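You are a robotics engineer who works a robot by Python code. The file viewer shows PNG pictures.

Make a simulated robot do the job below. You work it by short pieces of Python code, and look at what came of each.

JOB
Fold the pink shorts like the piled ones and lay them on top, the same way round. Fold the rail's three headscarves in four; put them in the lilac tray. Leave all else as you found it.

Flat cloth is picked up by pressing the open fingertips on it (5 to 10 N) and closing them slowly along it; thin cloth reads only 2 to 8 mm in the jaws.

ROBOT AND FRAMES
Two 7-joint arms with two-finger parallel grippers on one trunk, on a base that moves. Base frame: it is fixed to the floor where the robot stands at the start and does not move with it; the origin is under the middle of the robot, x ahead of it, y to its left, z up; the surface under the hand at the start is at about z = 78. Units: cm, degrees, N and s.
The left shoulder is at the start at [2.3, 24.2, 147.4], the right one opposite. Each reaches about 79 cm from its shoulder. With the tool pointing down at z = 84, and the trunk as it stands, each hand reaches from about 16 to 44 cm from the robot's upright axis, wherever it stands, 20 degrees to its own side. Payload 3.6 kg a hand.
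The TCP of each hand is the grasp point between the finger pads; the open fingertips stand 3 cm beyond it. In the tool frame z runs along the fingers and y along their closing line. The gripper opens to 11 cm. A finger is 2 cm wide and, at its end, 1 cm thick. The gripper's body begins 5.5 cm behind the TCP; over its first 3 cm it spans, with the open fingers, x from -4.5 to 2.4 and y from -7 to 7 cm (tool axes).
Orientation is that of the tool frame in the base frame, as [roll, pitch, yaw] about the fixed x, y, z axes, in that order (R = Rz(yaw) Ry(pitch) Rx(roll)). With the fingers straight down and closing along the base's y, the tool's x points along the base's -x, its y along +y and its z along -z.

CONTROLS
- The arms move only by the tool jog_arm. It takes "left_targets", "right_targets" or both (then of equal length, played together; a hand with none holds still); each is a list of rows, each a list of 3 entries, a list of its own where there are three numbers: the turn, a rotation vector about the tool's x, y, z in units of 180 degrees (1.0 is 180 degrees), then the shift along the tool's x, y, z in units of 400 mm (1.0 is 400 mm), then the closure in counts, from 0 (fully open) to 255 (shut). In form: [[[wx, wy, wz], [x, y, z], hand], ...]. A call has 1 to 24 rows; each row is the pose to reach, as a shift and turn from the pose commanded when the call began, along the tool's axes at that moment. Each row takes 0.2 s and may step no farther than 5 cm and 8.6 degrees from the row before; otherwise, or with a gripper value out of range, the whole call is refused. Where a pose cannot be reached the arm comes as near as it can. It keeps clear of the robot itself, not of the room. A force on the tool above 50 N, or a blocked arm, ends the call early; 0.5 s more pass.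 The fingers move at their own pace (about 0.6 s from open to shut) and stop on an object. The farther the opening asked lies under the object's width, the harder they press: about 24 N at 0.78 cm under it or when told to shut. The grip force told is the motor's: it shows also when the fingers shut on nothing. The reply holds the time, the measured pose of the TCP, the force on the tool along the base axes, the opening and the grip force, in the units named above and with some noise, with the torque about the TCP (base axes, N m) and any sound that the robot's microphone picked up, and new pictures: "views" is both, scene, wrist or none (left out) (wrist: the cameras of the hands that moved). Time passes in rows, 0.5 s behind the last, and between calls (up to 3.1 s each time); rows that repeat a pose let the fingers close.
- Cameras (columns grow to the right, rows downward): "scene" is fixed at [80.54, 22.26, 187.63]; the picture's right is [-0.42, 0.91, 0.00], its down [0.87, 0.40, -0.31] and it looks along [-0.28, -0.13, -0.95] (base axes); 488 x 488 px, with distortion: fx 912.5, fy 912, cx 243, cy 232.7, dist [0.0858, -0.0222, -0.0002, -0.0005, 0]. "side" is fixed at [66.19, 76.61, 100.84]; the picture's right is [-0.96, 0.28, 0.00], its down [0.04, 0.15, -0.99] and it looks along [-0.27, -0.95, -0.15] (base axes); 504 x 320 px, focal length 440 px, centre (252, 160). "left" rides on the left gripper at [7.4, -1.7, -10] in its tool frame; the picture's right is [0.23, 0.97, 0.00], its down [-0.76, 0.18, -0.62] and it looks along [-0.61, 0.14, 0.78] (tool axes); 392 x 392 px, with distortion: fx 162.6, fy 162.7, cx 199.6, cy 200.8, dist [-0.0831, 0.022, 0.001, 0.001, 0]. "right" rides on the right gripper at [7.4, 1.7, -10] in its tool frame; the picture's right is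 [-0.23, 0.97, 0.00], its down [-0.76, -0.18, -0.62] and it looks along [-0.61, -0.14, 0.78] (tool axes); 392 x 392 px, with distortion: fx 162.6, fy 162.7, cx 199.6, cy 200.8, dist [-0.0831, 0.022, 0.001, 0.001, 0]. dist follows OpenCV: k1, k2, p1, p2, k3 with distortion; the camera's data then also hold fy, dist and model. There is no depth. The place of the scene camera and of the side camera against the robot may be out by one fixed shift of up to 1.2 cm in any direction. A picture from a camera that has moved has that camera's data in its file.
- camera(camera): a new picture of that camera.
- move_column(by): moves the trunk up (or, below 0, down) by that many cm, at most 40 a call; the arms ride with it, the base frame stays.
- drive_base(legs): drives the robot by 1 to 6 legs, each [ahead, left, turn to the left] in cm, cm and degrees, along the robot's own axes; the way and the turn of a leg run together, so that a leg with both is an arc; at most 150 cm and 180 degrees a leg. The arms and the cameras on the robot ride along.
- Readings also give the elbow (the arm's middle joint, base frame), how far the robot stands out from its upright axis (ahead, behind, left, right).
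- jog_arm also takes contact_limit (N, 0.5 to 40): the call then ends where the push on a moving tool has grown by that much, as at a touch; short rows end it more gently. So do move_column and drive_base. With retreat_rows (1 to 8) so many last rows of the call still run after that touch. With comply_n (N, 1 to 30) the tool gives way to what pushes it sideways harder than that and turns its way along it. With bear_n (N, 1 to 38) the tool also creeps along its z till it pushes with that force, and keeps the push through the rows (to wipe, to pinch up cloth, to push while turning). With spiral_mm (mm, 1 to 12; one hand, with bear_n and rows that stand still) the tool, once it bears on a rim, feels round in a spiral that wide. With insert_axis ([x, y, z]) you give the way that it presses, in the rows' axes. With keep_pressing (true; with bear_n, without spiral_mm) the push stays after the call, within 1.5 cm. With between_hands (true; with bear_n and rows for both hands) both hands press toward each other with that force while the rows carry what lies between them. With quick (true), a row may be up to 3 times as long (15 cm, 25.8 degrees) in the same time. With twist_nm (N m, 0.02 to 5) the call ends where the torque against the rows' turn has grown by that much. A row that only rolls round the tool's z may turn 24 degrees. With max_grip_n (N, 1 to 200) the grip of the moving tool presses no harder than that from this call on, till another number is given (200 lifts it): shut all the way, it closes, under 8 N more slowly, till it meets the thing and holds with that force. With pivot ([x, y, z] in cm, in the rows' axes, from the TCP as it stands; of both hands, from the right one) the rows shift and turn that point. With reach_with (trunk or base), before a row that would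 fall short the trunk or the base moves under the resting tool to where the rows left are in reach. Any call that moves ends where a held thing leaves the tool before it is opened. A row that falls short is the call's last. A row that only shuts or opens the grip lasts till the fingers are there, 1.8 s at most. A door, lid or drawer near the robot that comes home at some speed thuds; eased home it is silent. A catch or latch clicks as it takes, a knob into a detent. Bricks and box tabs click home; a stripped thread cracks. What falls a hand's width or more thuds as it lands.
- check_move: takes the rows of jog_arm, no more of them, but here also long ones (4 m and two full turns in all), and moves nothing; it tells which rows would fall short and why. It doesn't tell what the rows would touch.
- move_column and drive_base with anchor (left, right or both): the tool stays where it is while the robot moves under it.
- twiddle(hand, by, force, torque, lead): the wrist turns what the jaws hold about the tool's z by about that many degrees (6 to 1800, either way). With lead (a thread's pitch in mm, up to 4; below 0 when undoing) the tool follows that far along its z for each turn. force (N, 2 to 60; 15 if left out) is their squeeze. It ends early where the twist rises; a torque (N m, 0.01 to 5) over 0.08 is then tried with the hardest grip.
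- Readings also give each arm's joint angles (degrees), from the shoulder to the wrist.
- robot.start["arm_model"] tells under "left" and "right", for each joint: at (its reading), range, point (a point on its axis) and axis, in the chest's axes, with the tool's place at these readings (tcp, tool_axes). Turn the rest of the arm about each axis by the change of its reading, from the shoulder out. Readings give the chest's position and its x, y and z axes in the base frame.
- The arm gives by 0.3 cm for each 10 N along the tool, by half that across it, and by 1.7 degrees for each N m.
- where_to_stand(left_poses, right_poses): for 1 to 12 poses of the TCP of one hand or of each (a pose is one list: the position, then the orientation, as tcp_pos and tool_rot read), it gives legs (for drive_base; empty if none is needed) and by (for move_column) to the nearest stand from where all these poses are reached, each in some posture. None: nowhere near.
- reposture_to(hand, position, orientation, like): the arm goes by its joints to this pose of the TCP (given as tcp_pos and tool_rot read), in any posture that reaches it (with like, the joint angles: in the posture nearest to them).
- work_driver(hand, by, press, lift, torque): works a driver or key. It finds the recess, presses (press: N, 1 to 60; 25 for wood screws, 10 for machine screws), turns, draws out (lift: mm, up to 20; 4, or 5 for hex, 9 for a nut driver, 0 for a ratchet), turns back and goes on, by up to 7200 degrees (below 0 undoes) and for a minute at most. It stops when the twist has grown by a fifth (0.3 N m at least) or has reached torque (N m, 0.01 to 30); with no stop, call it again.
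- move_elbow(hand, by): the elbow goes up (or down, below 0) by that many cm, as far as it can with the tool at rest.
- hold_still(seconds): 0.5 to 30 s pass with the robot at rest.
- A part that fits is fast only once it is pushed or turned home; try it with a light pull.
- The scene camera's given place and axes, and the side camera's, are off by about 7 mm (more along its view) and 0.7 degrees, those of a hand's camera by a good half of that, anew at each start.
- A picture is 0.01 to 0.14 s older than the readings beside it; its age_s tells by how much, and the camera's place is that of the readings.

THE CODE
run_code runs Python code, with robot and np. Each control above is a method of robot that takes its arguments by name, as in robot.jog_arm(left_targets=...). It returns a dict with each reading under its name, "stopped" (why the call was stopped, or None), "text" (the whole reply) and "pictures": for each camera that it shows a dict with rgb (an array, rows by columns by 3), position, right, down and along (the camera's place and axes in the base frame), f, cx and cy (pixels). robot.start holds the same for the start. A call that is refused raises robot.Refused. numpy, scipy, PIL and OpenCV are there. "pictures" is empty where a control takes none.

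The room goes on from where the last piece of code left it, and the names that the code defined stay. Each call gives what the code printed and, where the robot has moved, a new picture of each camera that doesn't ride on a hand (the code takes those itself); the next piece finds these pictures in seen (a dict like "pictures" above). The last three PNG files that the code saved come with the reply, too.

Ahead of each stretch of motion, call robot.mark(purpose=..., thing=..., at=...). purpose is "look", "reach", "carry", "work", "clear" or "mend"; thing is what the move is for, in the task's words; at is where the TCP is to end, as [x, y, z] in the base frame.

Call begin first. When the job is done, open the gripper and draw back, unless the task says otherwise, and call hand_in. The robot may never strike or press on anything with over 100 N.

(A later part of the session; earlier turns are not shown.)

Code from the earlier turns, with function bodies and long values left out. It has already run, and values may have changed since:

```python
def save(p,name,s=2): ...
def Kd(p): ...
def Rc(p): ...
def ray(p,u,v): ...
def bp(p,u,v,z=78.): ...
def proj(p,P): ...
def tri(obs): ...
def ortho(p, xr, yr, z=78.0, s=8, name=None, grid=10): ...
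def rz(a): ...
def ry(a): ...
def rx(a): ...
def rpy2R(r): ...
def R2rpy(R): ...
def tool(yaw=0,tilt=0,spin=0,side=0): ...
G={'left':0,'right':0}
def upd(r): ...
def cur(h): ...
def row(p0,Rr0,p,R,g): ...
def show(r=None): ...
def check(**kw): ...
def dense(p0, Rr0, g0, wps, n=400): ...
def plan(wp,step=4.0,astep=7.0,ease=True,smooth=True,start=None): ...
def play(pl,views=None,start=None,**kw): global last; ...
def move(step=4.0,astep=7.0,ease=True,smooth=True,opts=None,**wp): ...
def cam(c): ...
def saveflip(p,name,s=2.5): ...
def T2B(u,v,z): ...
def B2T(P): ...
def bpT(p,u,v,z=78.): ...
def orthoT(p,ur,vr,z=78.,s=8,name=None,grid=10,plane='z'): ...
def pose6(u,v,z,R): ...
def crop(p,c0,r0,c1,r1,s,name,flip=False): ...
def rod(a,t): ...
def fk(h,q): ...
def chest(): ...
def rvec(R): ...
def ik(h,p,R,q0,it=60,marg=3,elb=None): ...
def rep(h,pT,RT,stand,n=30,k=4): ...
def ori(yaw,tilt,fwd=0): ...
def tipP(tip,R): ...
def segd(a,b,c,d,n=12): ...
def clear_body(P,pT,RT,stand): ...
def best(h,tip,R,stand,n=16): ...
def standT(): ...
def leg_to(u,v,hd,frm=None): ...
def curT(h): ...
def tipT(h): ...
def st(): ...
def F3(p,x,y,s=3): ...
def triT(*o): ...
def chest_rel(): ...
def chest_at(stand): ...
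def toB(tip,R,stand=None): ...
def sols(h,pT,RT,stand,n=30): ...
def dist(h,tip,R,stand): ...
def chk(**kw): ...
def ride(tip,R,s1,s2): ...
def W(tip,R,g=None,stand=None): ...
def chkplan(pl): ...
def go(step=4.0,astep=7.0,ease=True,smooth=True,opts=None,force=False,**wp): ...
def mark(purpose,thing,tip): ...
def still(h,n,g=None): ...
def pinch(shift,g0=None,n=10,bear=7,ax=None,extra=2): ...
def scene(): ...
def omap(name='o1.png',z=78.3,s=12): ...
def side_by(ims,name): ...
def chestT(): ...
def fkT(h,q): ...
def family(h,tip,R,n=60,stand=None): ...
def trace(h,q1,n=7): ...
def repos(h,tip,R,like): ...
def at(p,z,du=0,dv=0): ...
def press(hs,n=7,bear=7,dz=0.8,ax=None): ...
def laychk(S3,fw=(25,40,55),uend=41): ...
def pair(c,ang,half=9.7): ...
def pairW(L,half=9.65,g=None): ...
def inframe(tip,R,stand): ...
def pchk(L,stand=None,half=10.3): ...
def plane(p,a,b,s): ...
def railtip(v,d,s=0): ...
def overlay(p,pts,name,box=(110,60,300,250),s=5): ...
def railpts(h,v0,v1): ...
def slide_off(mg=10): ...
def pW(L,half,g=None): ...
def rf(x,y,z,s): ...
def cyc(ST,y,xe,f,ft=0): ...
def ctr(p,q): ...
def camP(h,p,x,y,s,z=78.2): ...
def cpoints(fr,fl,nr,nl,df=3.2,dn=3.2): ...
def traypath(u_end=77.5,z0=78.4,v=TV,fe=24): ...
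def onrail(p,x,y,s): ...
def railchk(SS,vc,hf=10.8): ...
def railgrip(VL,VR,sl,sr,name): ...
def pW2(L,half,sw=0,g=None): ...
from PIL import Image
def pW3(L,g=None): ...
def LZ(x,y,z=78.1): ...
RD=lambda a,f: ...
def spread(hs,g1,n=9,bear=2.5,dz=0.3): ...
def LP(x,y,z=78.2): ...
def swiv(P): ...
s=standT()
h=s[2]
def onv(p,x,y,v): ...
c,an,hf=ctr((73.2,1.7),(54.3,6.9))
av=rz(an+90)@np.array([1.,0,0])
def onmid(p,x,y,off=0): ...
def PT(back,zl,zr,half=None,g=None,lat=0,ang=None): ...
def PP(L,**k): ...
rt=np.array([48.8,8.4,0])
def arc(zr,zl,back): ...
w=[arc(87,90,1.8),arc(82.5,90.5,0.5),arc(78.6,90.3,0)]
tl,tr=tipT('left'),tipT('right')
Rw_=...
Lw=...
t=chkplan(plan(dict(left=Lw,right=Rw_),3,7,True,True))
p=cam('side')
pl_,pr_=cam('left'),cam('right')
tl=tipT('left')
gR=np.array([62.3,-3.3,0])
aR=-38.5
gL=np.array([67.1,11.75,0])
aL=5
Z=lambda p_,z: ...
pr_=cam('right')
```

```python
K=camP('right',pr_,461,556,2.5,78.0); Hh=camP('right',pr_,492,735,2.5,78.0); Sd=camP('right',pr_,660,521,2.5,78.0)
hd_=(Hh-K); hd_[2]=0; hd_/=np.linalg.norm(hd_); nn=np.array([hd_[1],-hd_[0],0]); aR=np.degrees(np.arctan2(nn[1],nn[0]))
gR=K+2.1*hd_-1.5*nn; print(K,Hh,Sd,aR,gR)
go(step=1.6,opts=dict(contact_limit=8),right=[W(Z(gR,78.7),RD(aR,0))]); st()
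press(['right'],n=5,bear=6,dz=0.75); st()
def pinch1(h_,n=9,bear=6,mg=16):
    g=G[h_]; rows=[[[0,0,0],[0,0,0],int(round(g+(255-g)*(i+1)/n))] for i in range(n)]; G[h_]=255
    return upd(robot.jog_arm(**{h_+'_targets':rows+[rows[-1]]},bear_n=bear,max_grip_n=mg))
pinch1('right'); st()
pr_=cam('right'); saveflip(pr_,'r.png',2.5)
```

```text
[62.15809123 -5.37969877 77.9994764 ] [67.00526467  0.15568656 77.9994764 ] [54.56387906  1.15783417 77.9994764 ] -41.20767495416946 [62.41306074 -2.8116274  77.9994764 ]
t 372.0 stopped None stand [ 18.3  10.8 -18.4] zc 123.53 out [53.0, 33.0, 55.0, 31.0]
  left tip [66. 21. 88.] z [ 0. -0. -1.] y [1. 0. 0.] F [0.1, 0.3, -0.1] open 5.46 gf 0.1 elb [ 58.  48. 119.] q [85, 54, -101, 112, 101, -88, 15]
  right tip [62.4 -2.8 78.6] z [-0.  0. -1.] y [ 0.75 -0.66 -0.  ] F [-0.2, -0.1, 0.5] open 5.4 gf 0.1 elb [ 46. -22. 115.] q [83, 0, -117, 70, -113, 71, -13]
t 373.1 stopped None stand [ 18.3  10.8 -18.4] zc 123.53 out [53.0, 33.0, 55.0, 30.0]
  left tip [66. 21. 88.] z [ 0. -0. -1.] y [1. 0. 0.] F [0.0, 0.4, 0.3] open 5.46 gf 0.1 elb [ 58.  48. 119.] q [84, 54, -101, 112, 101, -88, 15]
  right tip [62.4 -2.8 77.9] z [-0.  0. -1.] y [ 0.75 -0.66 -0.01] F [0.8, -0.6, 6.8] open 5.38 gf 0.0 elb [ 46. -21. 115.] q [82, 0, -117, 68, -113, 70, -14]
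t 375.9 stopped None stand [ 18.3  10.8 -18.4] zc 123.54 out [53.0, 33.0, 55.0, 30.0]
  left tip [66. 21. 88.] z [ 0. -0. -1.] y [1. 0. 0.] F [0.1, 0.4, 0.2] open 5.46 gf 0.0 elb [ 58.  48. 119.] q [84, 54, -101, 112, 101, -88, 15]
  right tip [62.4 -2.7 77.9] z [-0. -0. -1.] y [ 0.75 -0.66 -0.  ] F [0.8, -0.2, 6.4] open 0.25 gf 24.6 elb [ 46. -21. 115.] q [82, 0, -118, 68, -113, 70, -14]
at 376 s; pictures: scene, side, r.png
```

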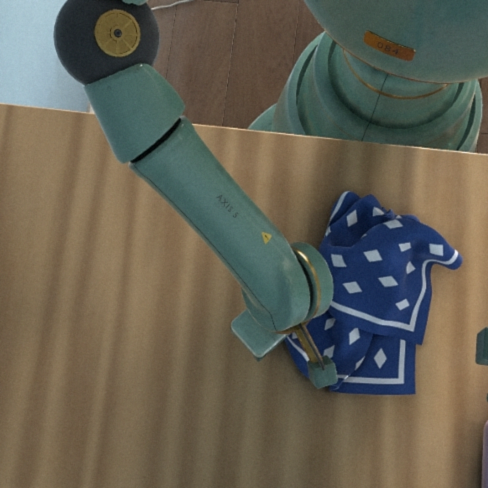

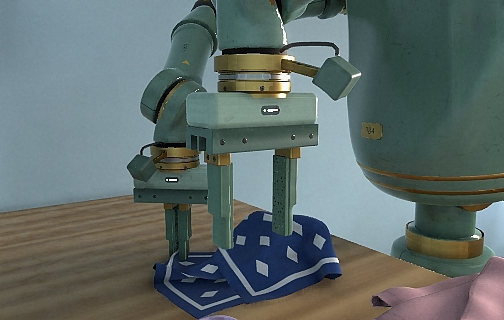

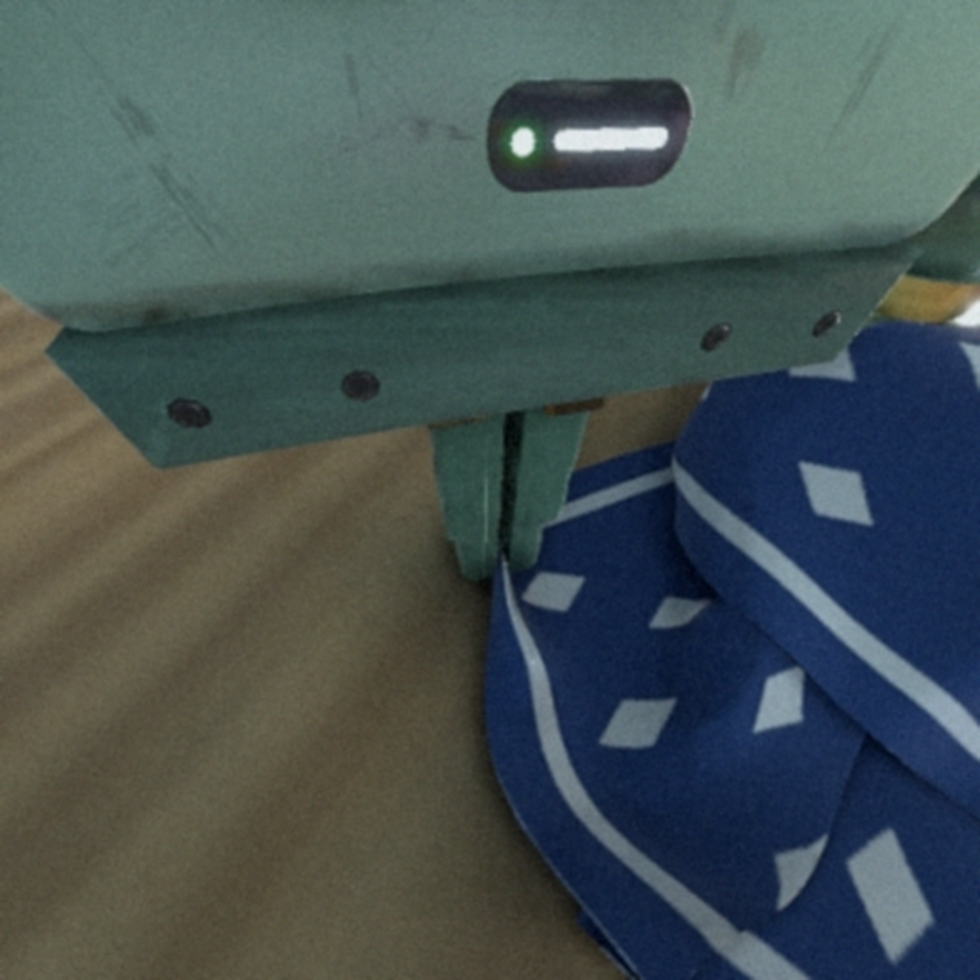

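```python
mark('mend','blue headscarf',Z(gL,78))
go(step=2.0,left=[W((66.3,19.5,87),RD(2,0)),W((67,14,85),RD(4,0)),W(Z(gL,82),RD(aL,0))],right=[W((62.8,-3.8,79.6),RD(-38,0)),W((65,-7.5,80.5),RD(-22,0)),W((66.5,-9.5,80.5),RD(-10,0))]); st()
pl_=cam('left'); saveflip(pl_,'l.png',2.5)
p2=omap()
p=cam('side'); Image.fromarray(p['rgb']).resize((1008,640),Image.LANCZOS).save('side.png')
```

```text
t 377.6 stopped None stand [ 18.3  10.8 -18.4] zc 123.53 out [58.0, 33.0, 47.0, 32.0]
  left tip [67.2 11.7 81.9] z [-0. -0. -1.] y [ 1.    0.09 -0.  ] F [0.0, 0.2, 0.2] open 5.46 gf 0.0 elb [ 61.  38. 114.] q [78, 35, -101, 95, 97, -84, 22]
  right tip [66.4 -9.4 80.3] z [ 0.01  0.   -1.  ] y [ 0.98 -0.17  0.01] F [-0.1, -0.1, 0.2] open 0.27 gf 14.4 elb [ 46. -24. 117.] q [86, 4, -118, 63, -105, 70, -58]
at 378 s; pictures: scene, side, l.png, o1.png, side.png
```

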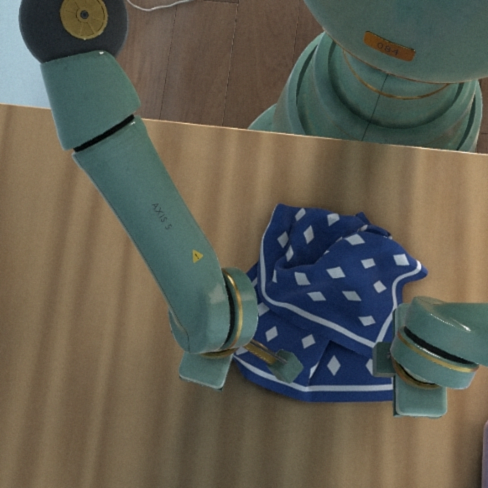

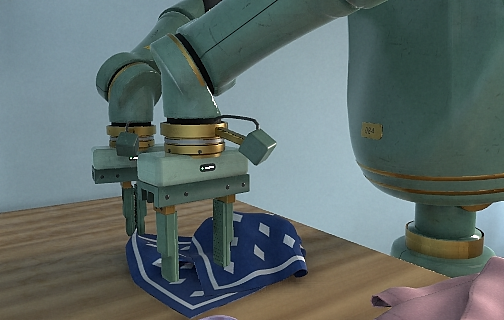

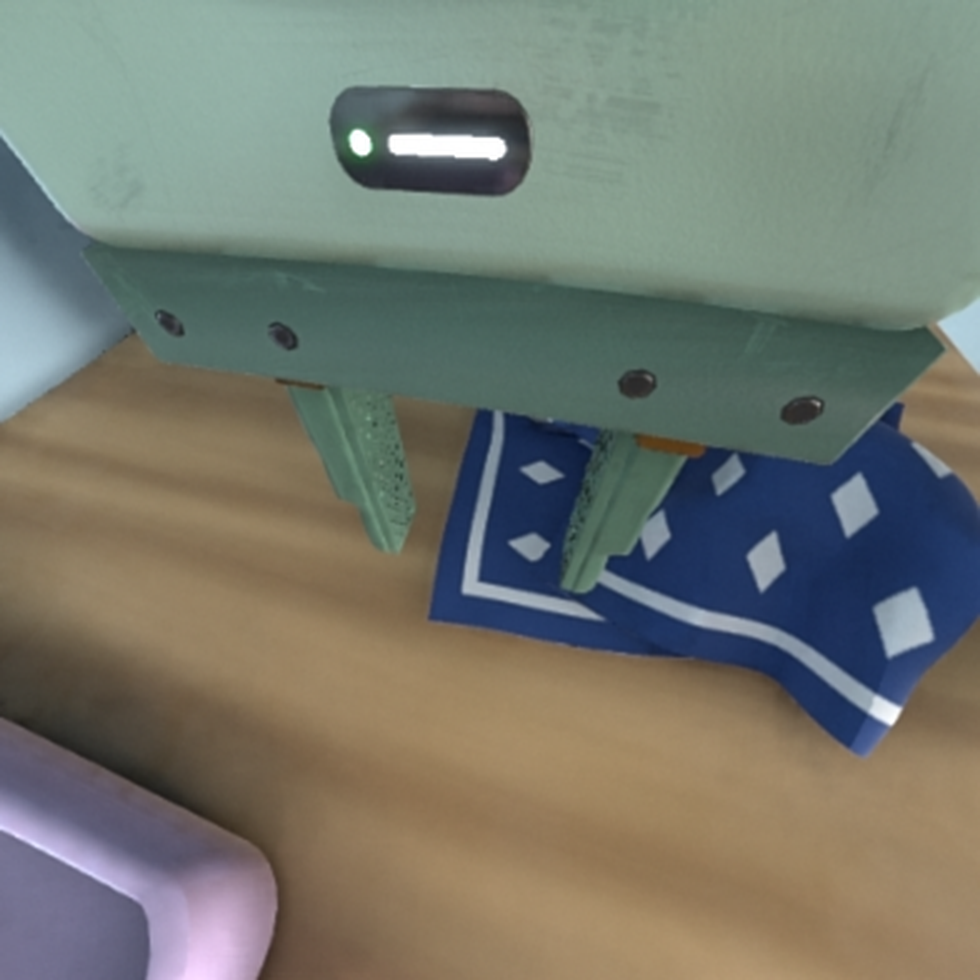

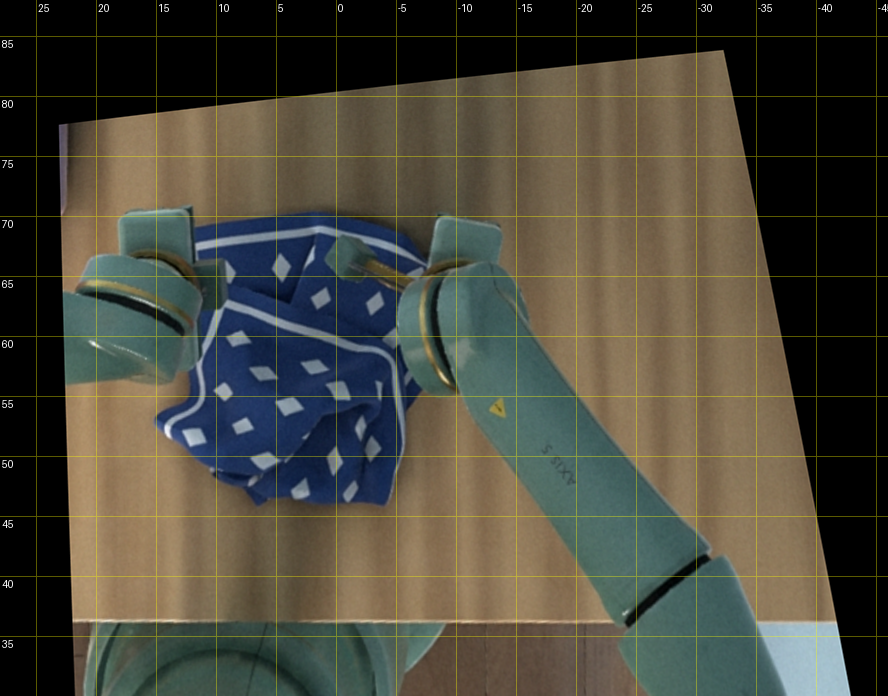

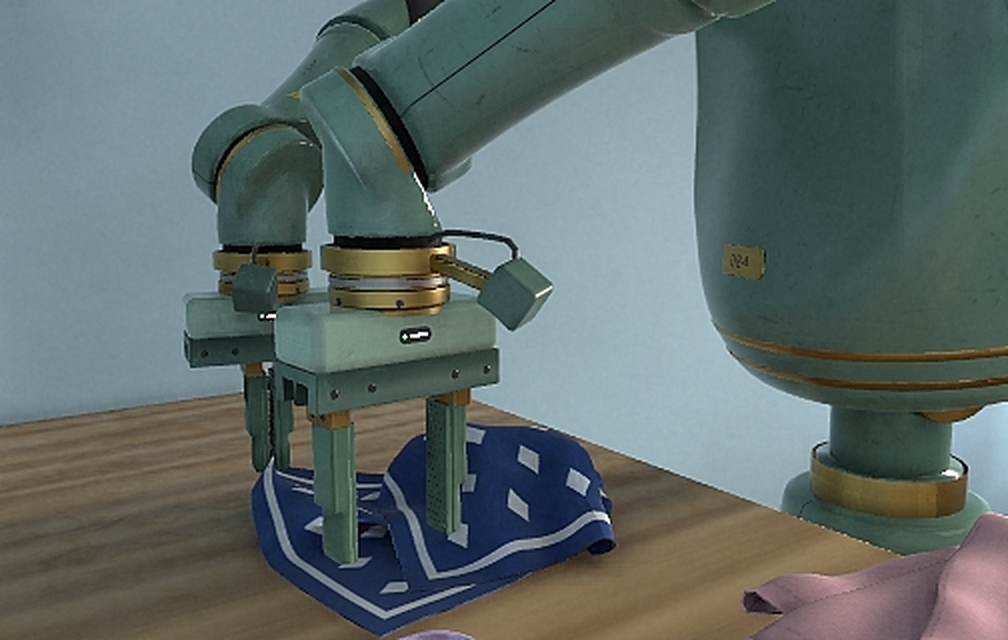

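```python
K=camP('left',pl_,430,620,2.5,78.0); Hh=camP('left',pl_,465,450,2.5,78.0); Sd=camP('left',pl_,590,648,2.5,78.0)
hd_=(Hh-K); hd_[2]=0; hd_/=np.linalg.norm(hd_); nn=np.array([-hd_[1],hd_[0],0]); aL=np.degrees(np.arctan2(nn[1],nn[0]))
gL=K+1.4*hd_-1.3*nn; print(K,Hh,Sd,aL,gL,'top edge',camP('left',pl_,600,612,2.5,78.6),camP('left',pl_,650,648,2.5,78.4))
go(step=1.2,opts=dict(contact_limit=8),left=[W(Z(gL,80.5),RD(aL,0),160),W(Z(gL,78.7),RD(aL,0),160)]); st()
pl_=cam('left'); saveflip(pl_,'l.png',2.5)
p=cam('side'); Image.fromarray(p['rgb']).crop((110,190,320,320)).resize((1050,650),Image.LANCZOS).save('side.png')
```

```text
[68.7615694  13.9542128  77.99970329] [70.55745947  4.38391604 77.99970329] [62.13451173 13.04084312 77.99970329] 10.628095635300356 [67.74207751 12.33846644 77.99970329] top edge [62.07235059 11.6713808  78.59970329] [59.87600388 12.47592028 78.39970329]
t 379.5 stopped None stand [ 18.3  10.8 -18.4] zc 123.53 out [58.0, 33.0, 46.0, 32.0]
  left tip [67.7 12.4 78.8] z [ 0.01 -0.   -1.  ] y [0.98 0.18 0.01] F [0.1, 0.5, 0.3] open 4.14 gf 0.1 elb [ 60.  38. 113.] q [74, 34, -101, 90, 93, -80, 24]
  right tip [66.4 -9.5 80.3] z [ 0.01  0.   -1.  ] y [ 0.98 -0.18  0.01] F [-0.2, -0.2, 0.3] open 0.27 gf 14.2 elb [ 46. -24. 117.] q [86, 4, -118, 63, -105, 70, -58]
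at 379 s; pictures: scene, side, l.png, side.png
```

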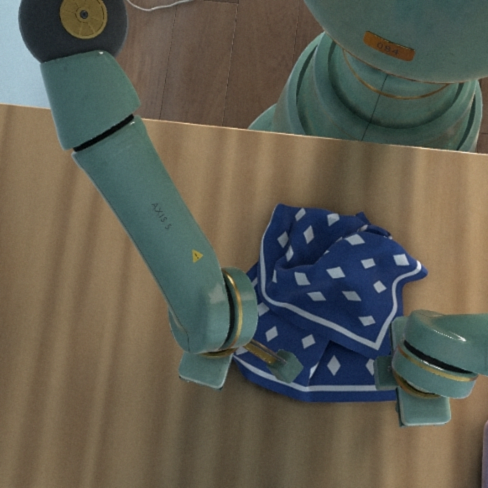

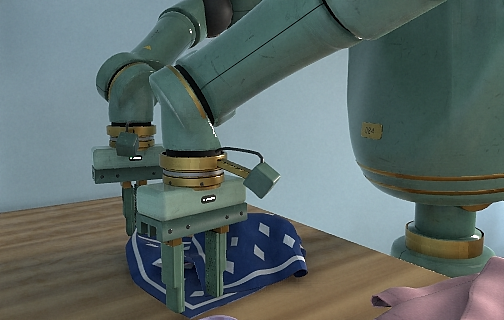

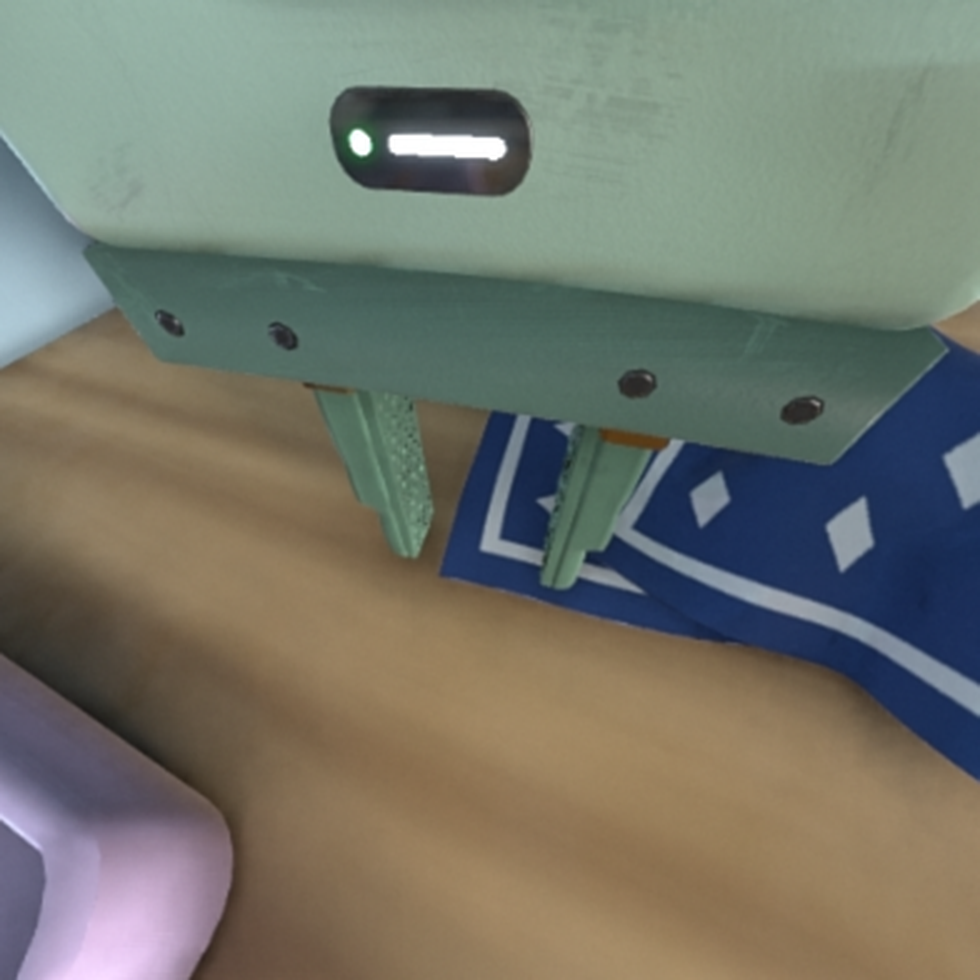

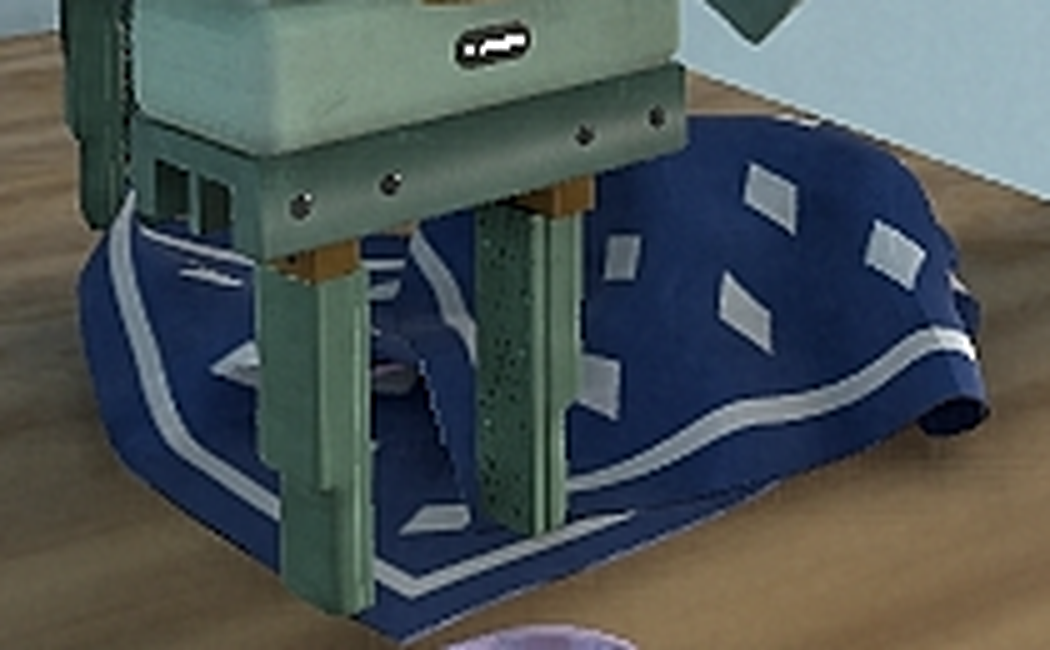

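```python
press(['left'],n=5,bear=6,dz=0.85); st()
pinch1('left',n=7); st()
tl,tr=tipT('left'),tipT('right')
l,r_=pair((67.5,1.2,86),-3,11.0)
go(step=1.8,left=[W(tl+np.array([0,0,2.5]),RD(aL,0)),W(l,RD(-3,5))],right=[W(tr+np.array([0.2,0,1.0]),RD(-8,0)),W(r_,RD(-3,5))]); st()
pl_,pr_=cam('left'),cam('right'); saveflip(pl_,'l.png',2.5); saveflip(pr_,'r.png',2)
p=cam('side'); Image.fromarray(p['rgb']).resize((1008,640),Image.LANCZOS).save('side.png')
```

```text
t 380.8 stopped None stand [ 18.3  10.8 -18.4] zc 123.53 out [58.0, 33.0, 46.0, 32.0]
  left tip [67.7 12.3 77.9] z [ 0.  0. -1.] y [0.98 0.18 0.  ] F [-0.9, 1.0, 4.5] open 4.16 gf 0.3 elb [ 60.  37. 112.] q [73, 33, -101, 88, 92, -79, 22]
  right tip [66.4 -9.4 80.3] z [ 0.01  0.   -1.  ] y [ 0.98 -0.18  0.01] F [0.2, -0.3, 0.1] open 0.27 gf 14.4 elb [ 46. -24. 117.] q [86, 4, -118, 63, -105, 70, -58]
t 383.7 stopped None stand [ 18.3  10.8 -18.4] zc 123.53 out [58.0, 33.0, 46.0, 32.0]
  left tip [67.7 12.4 77.9] z [ 0.  0. -1.] y [0.98 0.19 0.  ] F [-0.3, -0.3, 3.9] open 0.25 gf 24.0 elb [ 60.  38. 112.] q [73, 33, -101, 89, 92, -79, 23]
  right tip [66.4 -9.5 80.3] z [ 0.01  0.   -1.  ] y [ 0.98 -0.18  0.01] F [0.4, -0.2, 0.4] open 0.27 gf 14.8 elb [ 46. -24. 117.] q [86, 4, -118, 62, -105, 70, -58]
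t 385.5 stopped None stand [ 18.3  10.8 -18.4] zc 123.53 out [58.0, 33.0, 48.0, 34.0]
  left tip [68.1 12.2 85.8] z [ 0.09 -0.01 -1.  ] y [ 1.   -0.05  0.09] F [0.0, 0.3, -0.2] open 0.27 gf 14.6 elb [ 61.  40. 116.] q [82, 38, -100, 102, 95, -88, 19]
  right tip [67.  -9.8 85.9] z [ 0.08 -0.   -1.  ] y [ 1.   -0.05  0.08] F [0.0, 0.1, 0.1] open 0.27 gf 15.0 elb [ 45. -26. 121.] q [94, 9, -118, 74, -107, 70, -58]
at 386 s; pictures: scene, side, l.png, r.png, side.png
```

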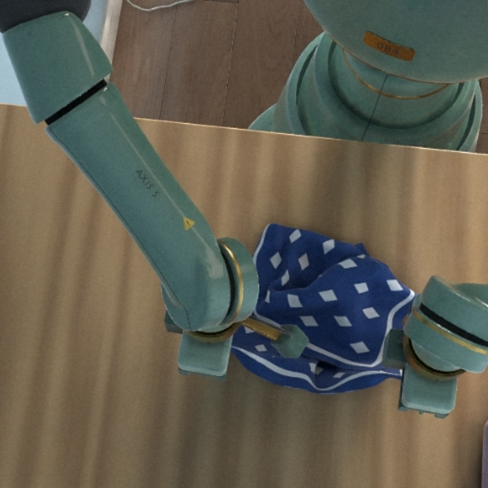

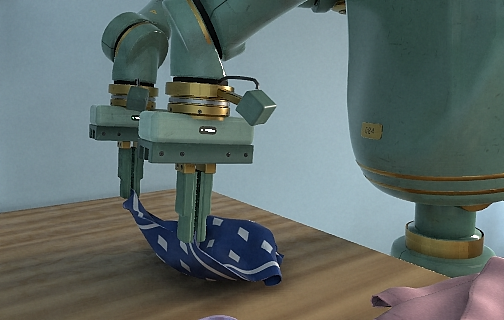

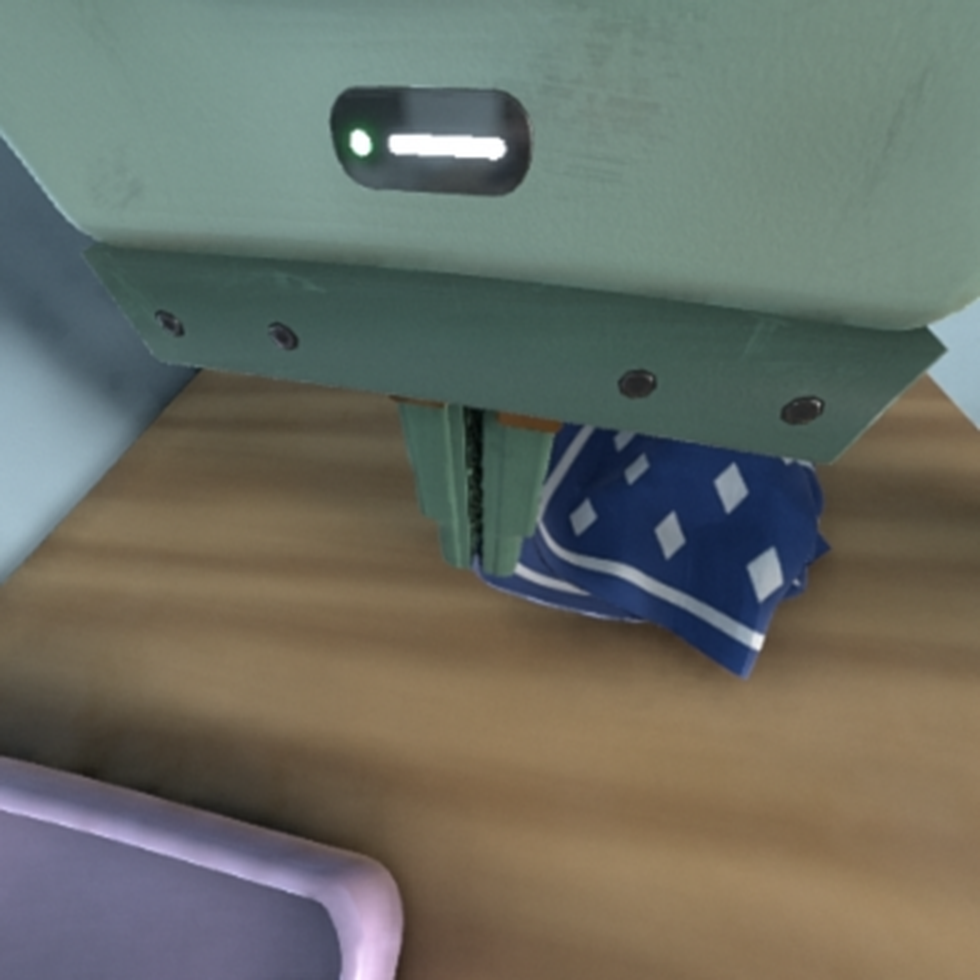

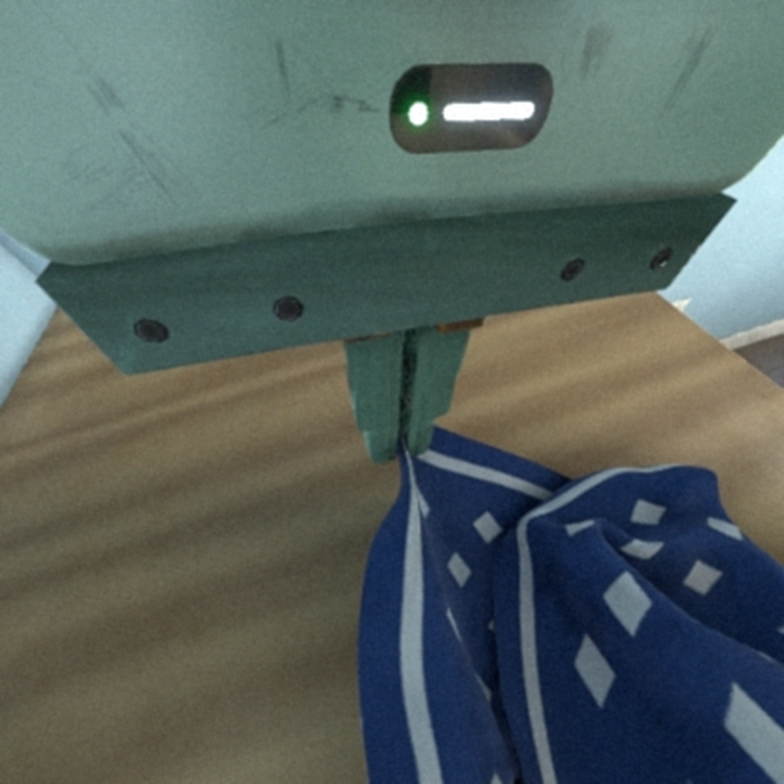

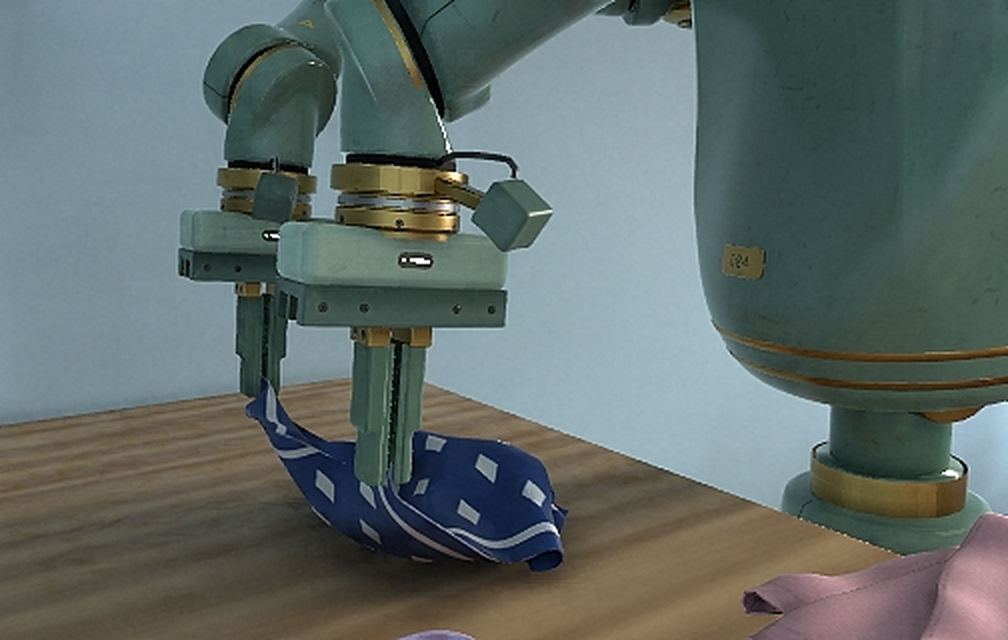

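```python
HC=11.65
La=[((66,2,100),-8,15),((67,1.5,116),-14,27),(rf(57,7.5,134.5,s),h,36)]
print(chkplan(plan(pW(La,HC),3,7,True,True)))
mark('mend','blue headscarf',rf(57,7.5,134.5,s))
go(step=3.0,**pW(La,HC)); st()
pl_,pr_=cam('left'),cam('right'); saveflip(pl_,'l.png',2); saveflip(pr_,'r.png',2)
p=cam('side'); Image.fromarray(p['rgb']).resize((1008,640),Image.LANCZOS).save('side.png')
```

```text
every row is in reach
t 389.8 stopped None stand [ 18.3  10.8 -18.4] zc 123.53 out [58.0, 33.0, 46.0, 34.0]
  left tip [ 78.4  10.6 134.5] z [ 0.56 -0.18 -0.81] y [ 0.77 -0.26  0.59] F [0.0, 0.2, -0.3] open 0.27 gf 14.2 elb [ 58.  39. 138.] q [128, 34, -82, 85, 126, -118, 0]
  right tip [ 71.  -10.9 134.6] z [ 0.56 -0.19 -0.81] y [ 0.76 -0.26  0.59] F [0.1, 0.1, 0.1] open 0.27 gf 14.1 elb [ 36. -24. 146.] q [144, 10, -106, 73, -105, 97, -59]
at 391 s; pictures: scene, side, l.png, r.png, side.png
```

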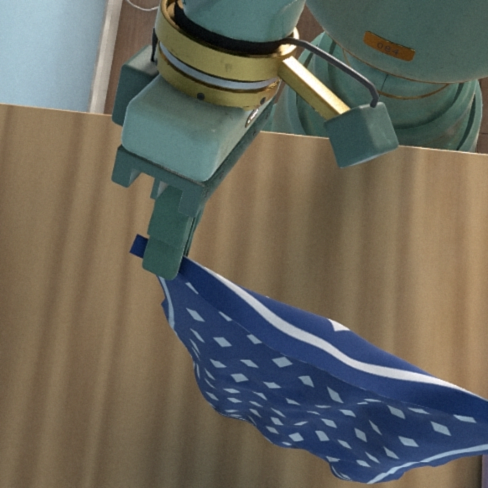

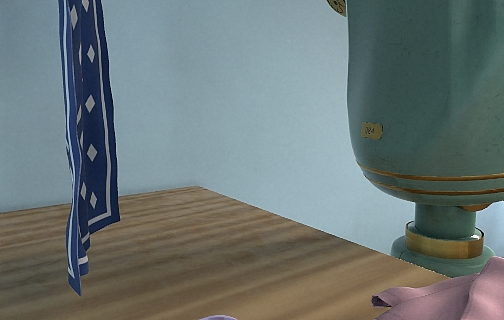

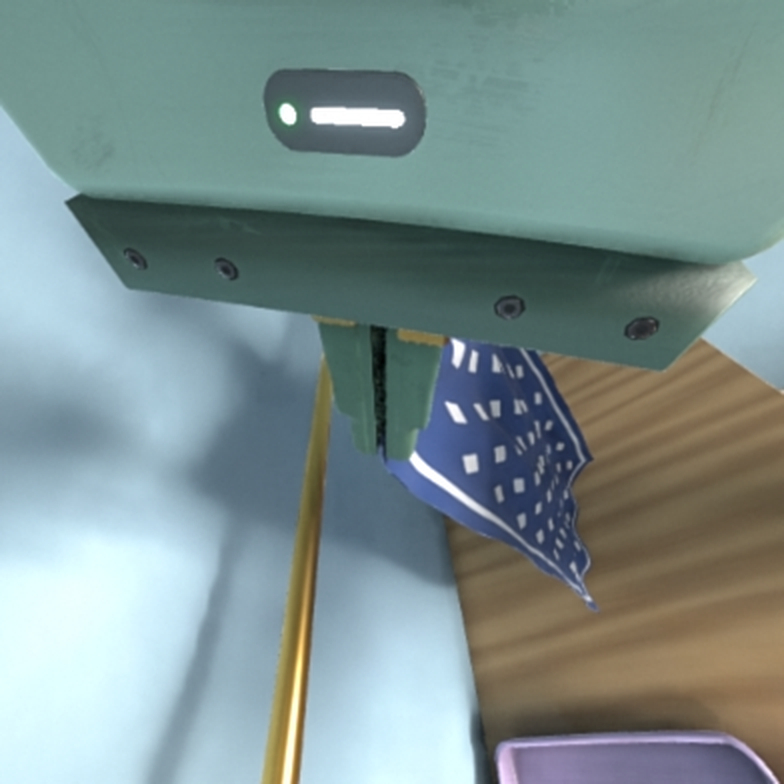

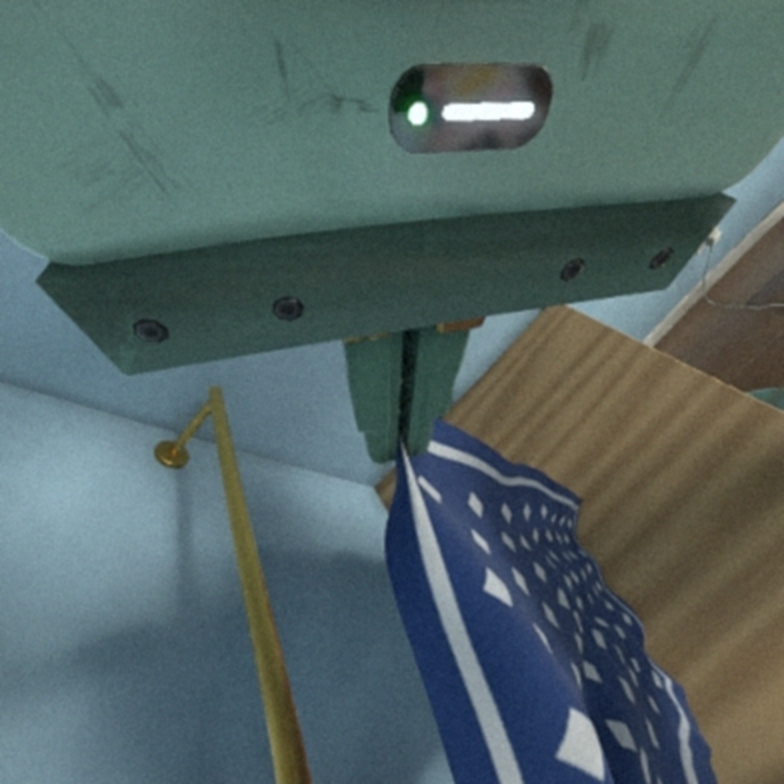

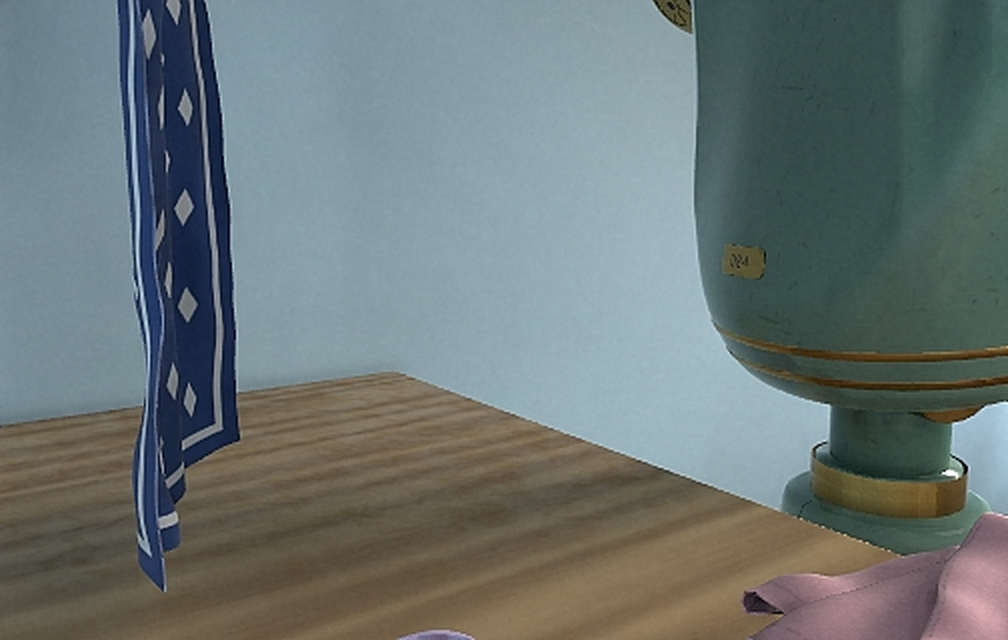

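```python
print(onv(p,82.5,296,11),onv(p,120,220,-11))
Y=7.5
A1=[(rf(62.5,Y,132,s),h,38),(rf(62,Y,129.0,s),h,37),(rf(58.5,Y,128,s),h,35),(rf(54,Y,126.3,s),h,30),(rf(48,Y,120.5,s),h,21)]
A2=[(rf(40,Y,111.5,s),h,8),(rf(33,Y,103,s),h,-5)]
A3=[(rf(41,Y,95.5,s),h,4),(rf(49.5,Y,88,s),h,14),(rf(55,Y,81.5,s),h,20),(rf(56,Y,79.3,s),h,20)]
print(chkplan(plan(pW(A1+A2+A3,HC),4.5,8,False,True)))
```

```text
[78.  11.  81.9] [ 67.4 -11.   82.1]
every row is in reach
at 394 s; pictures: scene, side
```

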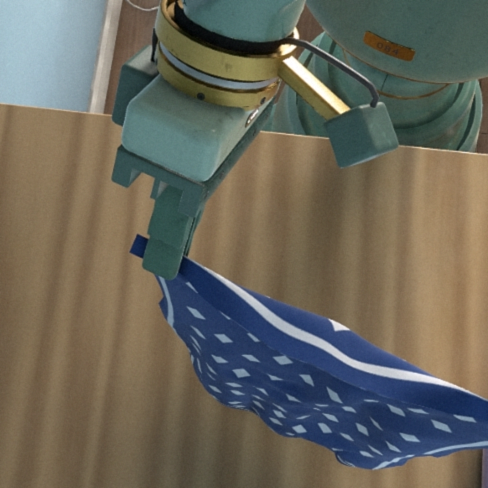

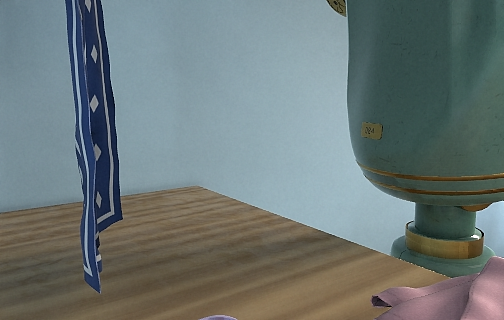

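```python
mark('work','blue headscarf',rf(33,Y,103,s))
A1=[(rf(62.3,Y,132.5,s),h,38),(rf(62,Y,129.6,s),h,37),(rf(58.5,Y,128.6,s),h,35),(rf(53.5,Y,126.8,s),h,30),(rf(47,Y,121,s),h,20)]
go(step=1.5,**pW(A1,HC)); st()
pl_,pr_=cam('left'),cam('right'); saveflip(pl_,'l.png',2)
p2=omap()
p=cam('side'); Image.fromarray(p['rgb']).resize((1008,640),Image.LANCZOS).save('side.png')
```

```text
t 398.7 stopped None stand [ 18.3  10.8 -18.4] zc 123.53 out [49.0, 33.0, 51.0, 38.0]
  left tip [ 68.9  14.3 121. ] z [ 0.33 -0.11 -0.94] y [ 0.89 -0.3   0.35] F [0.1, 0.1, 0.1] open 0.25 gf 15.0 elb [ 58.  44. 134.] q [124, 46, -89, 113, 136, -116, 15]
  right tip [ 61.5  -8.  121. ] z [ 0.33 -0.11 -0.94] y [ 0.89 -0.29  0.34] F [0.3, -0.2, 0.3] open 0.27 gf 14.4 elb [ 37. -29. 143.] q [136, 18, -104, 100, -101, 96, -41]
at 400 s; pictures: scene, side, l.png, o1.png, side.png
```

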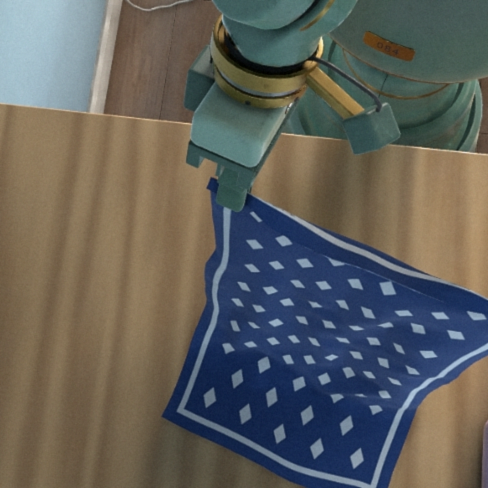

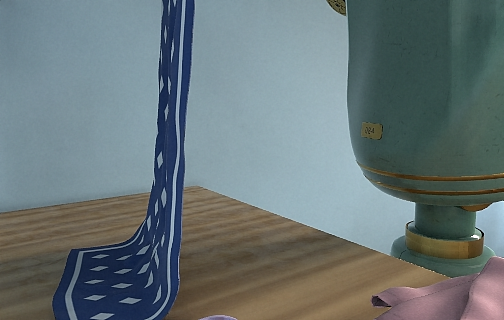

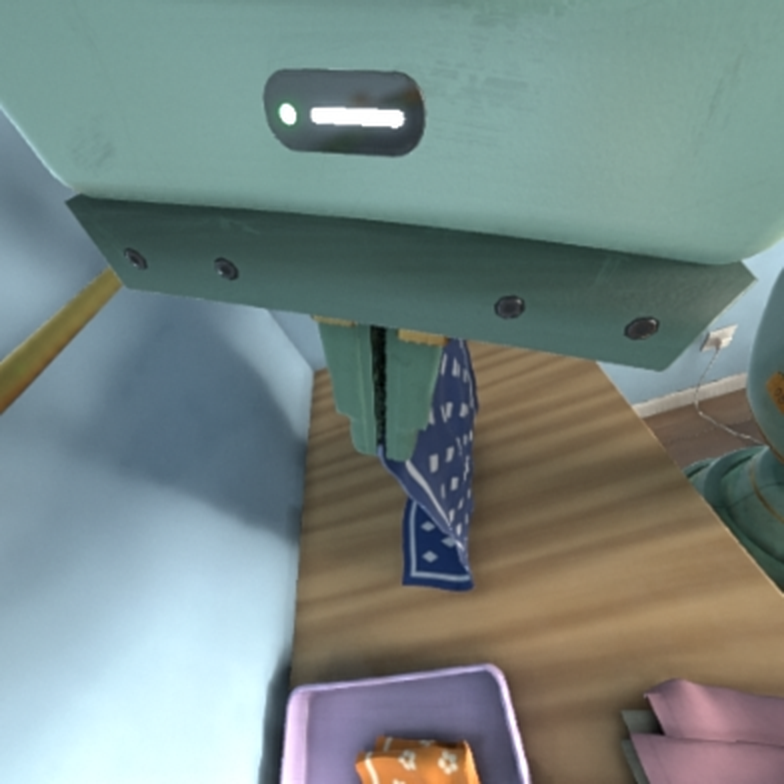

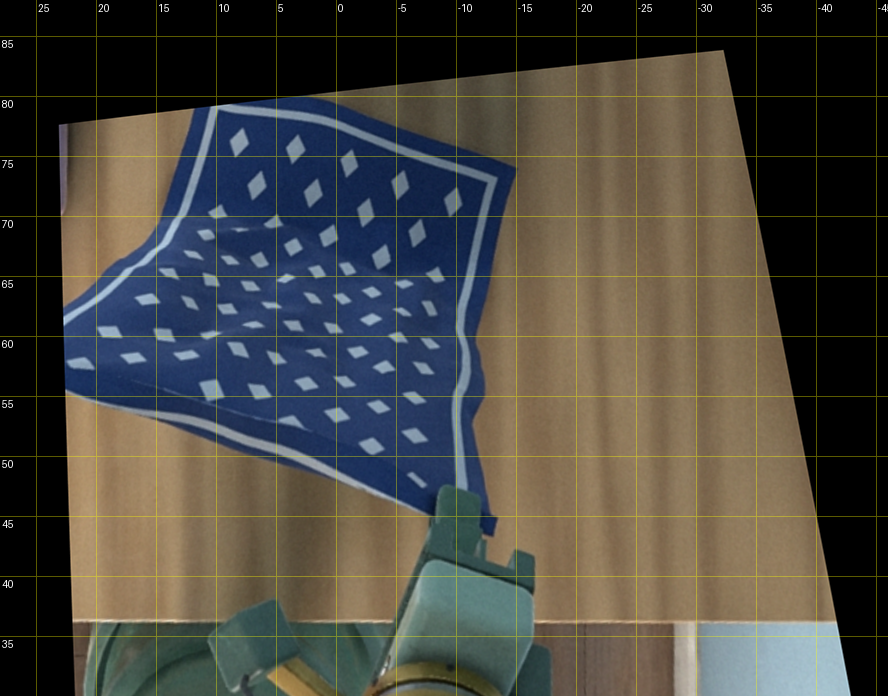

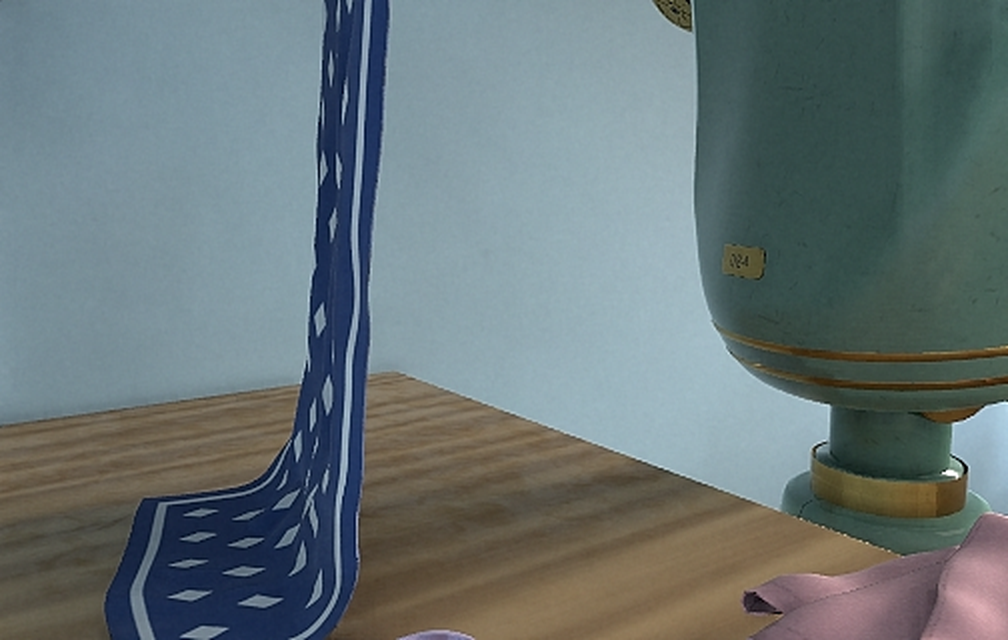

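```python
A2=[(rf(40,Y,114.5,s),h,8),(rf(33.5,Y,107.5,s),h,-4),(rf(33,Y,103,s),h,-5)]
go(step=2.2,**pW(A2,HC)); st()
pl_,pr_=cam('left'),cam('right'); saveflip(pl_,'l.png',2.5)
p2=omap()
p=cam('side'); Image.fromarray(p['rgb']).resize((1008,640),Image.LANCZOS).save('side.png')
```

```text
t 402.9 stopped None stand [ 18.3  10.8 -18.4] zc 123.53 out [42.0, 33.0, 54.0, 38.0]
  left tip [ 55.6  18.5 103.1] z [-0.09  0.02 -1.  ] y [ 0.95 -0.31 -0.09] F [0.0, 0.3, 0.2] open 0.25 gf 14.0 elb [ 59.  47. 127.] q [107, 53, -99, 133, 133, -104, 22]
  right tip [ 48.2  -3.5 103. ] z [-0.09  0.03 -1.  ] y [ 0.94 -0.32 -0.09] F [0.3, -0.6, 0.6] open 0.27 gf 15.2 elb [ 41. -31. 133.] q [115, 19, -105, 120, -98, 87, -20]
at 403 s; pictures: scene, side, l.png, o1.png, side.png
```

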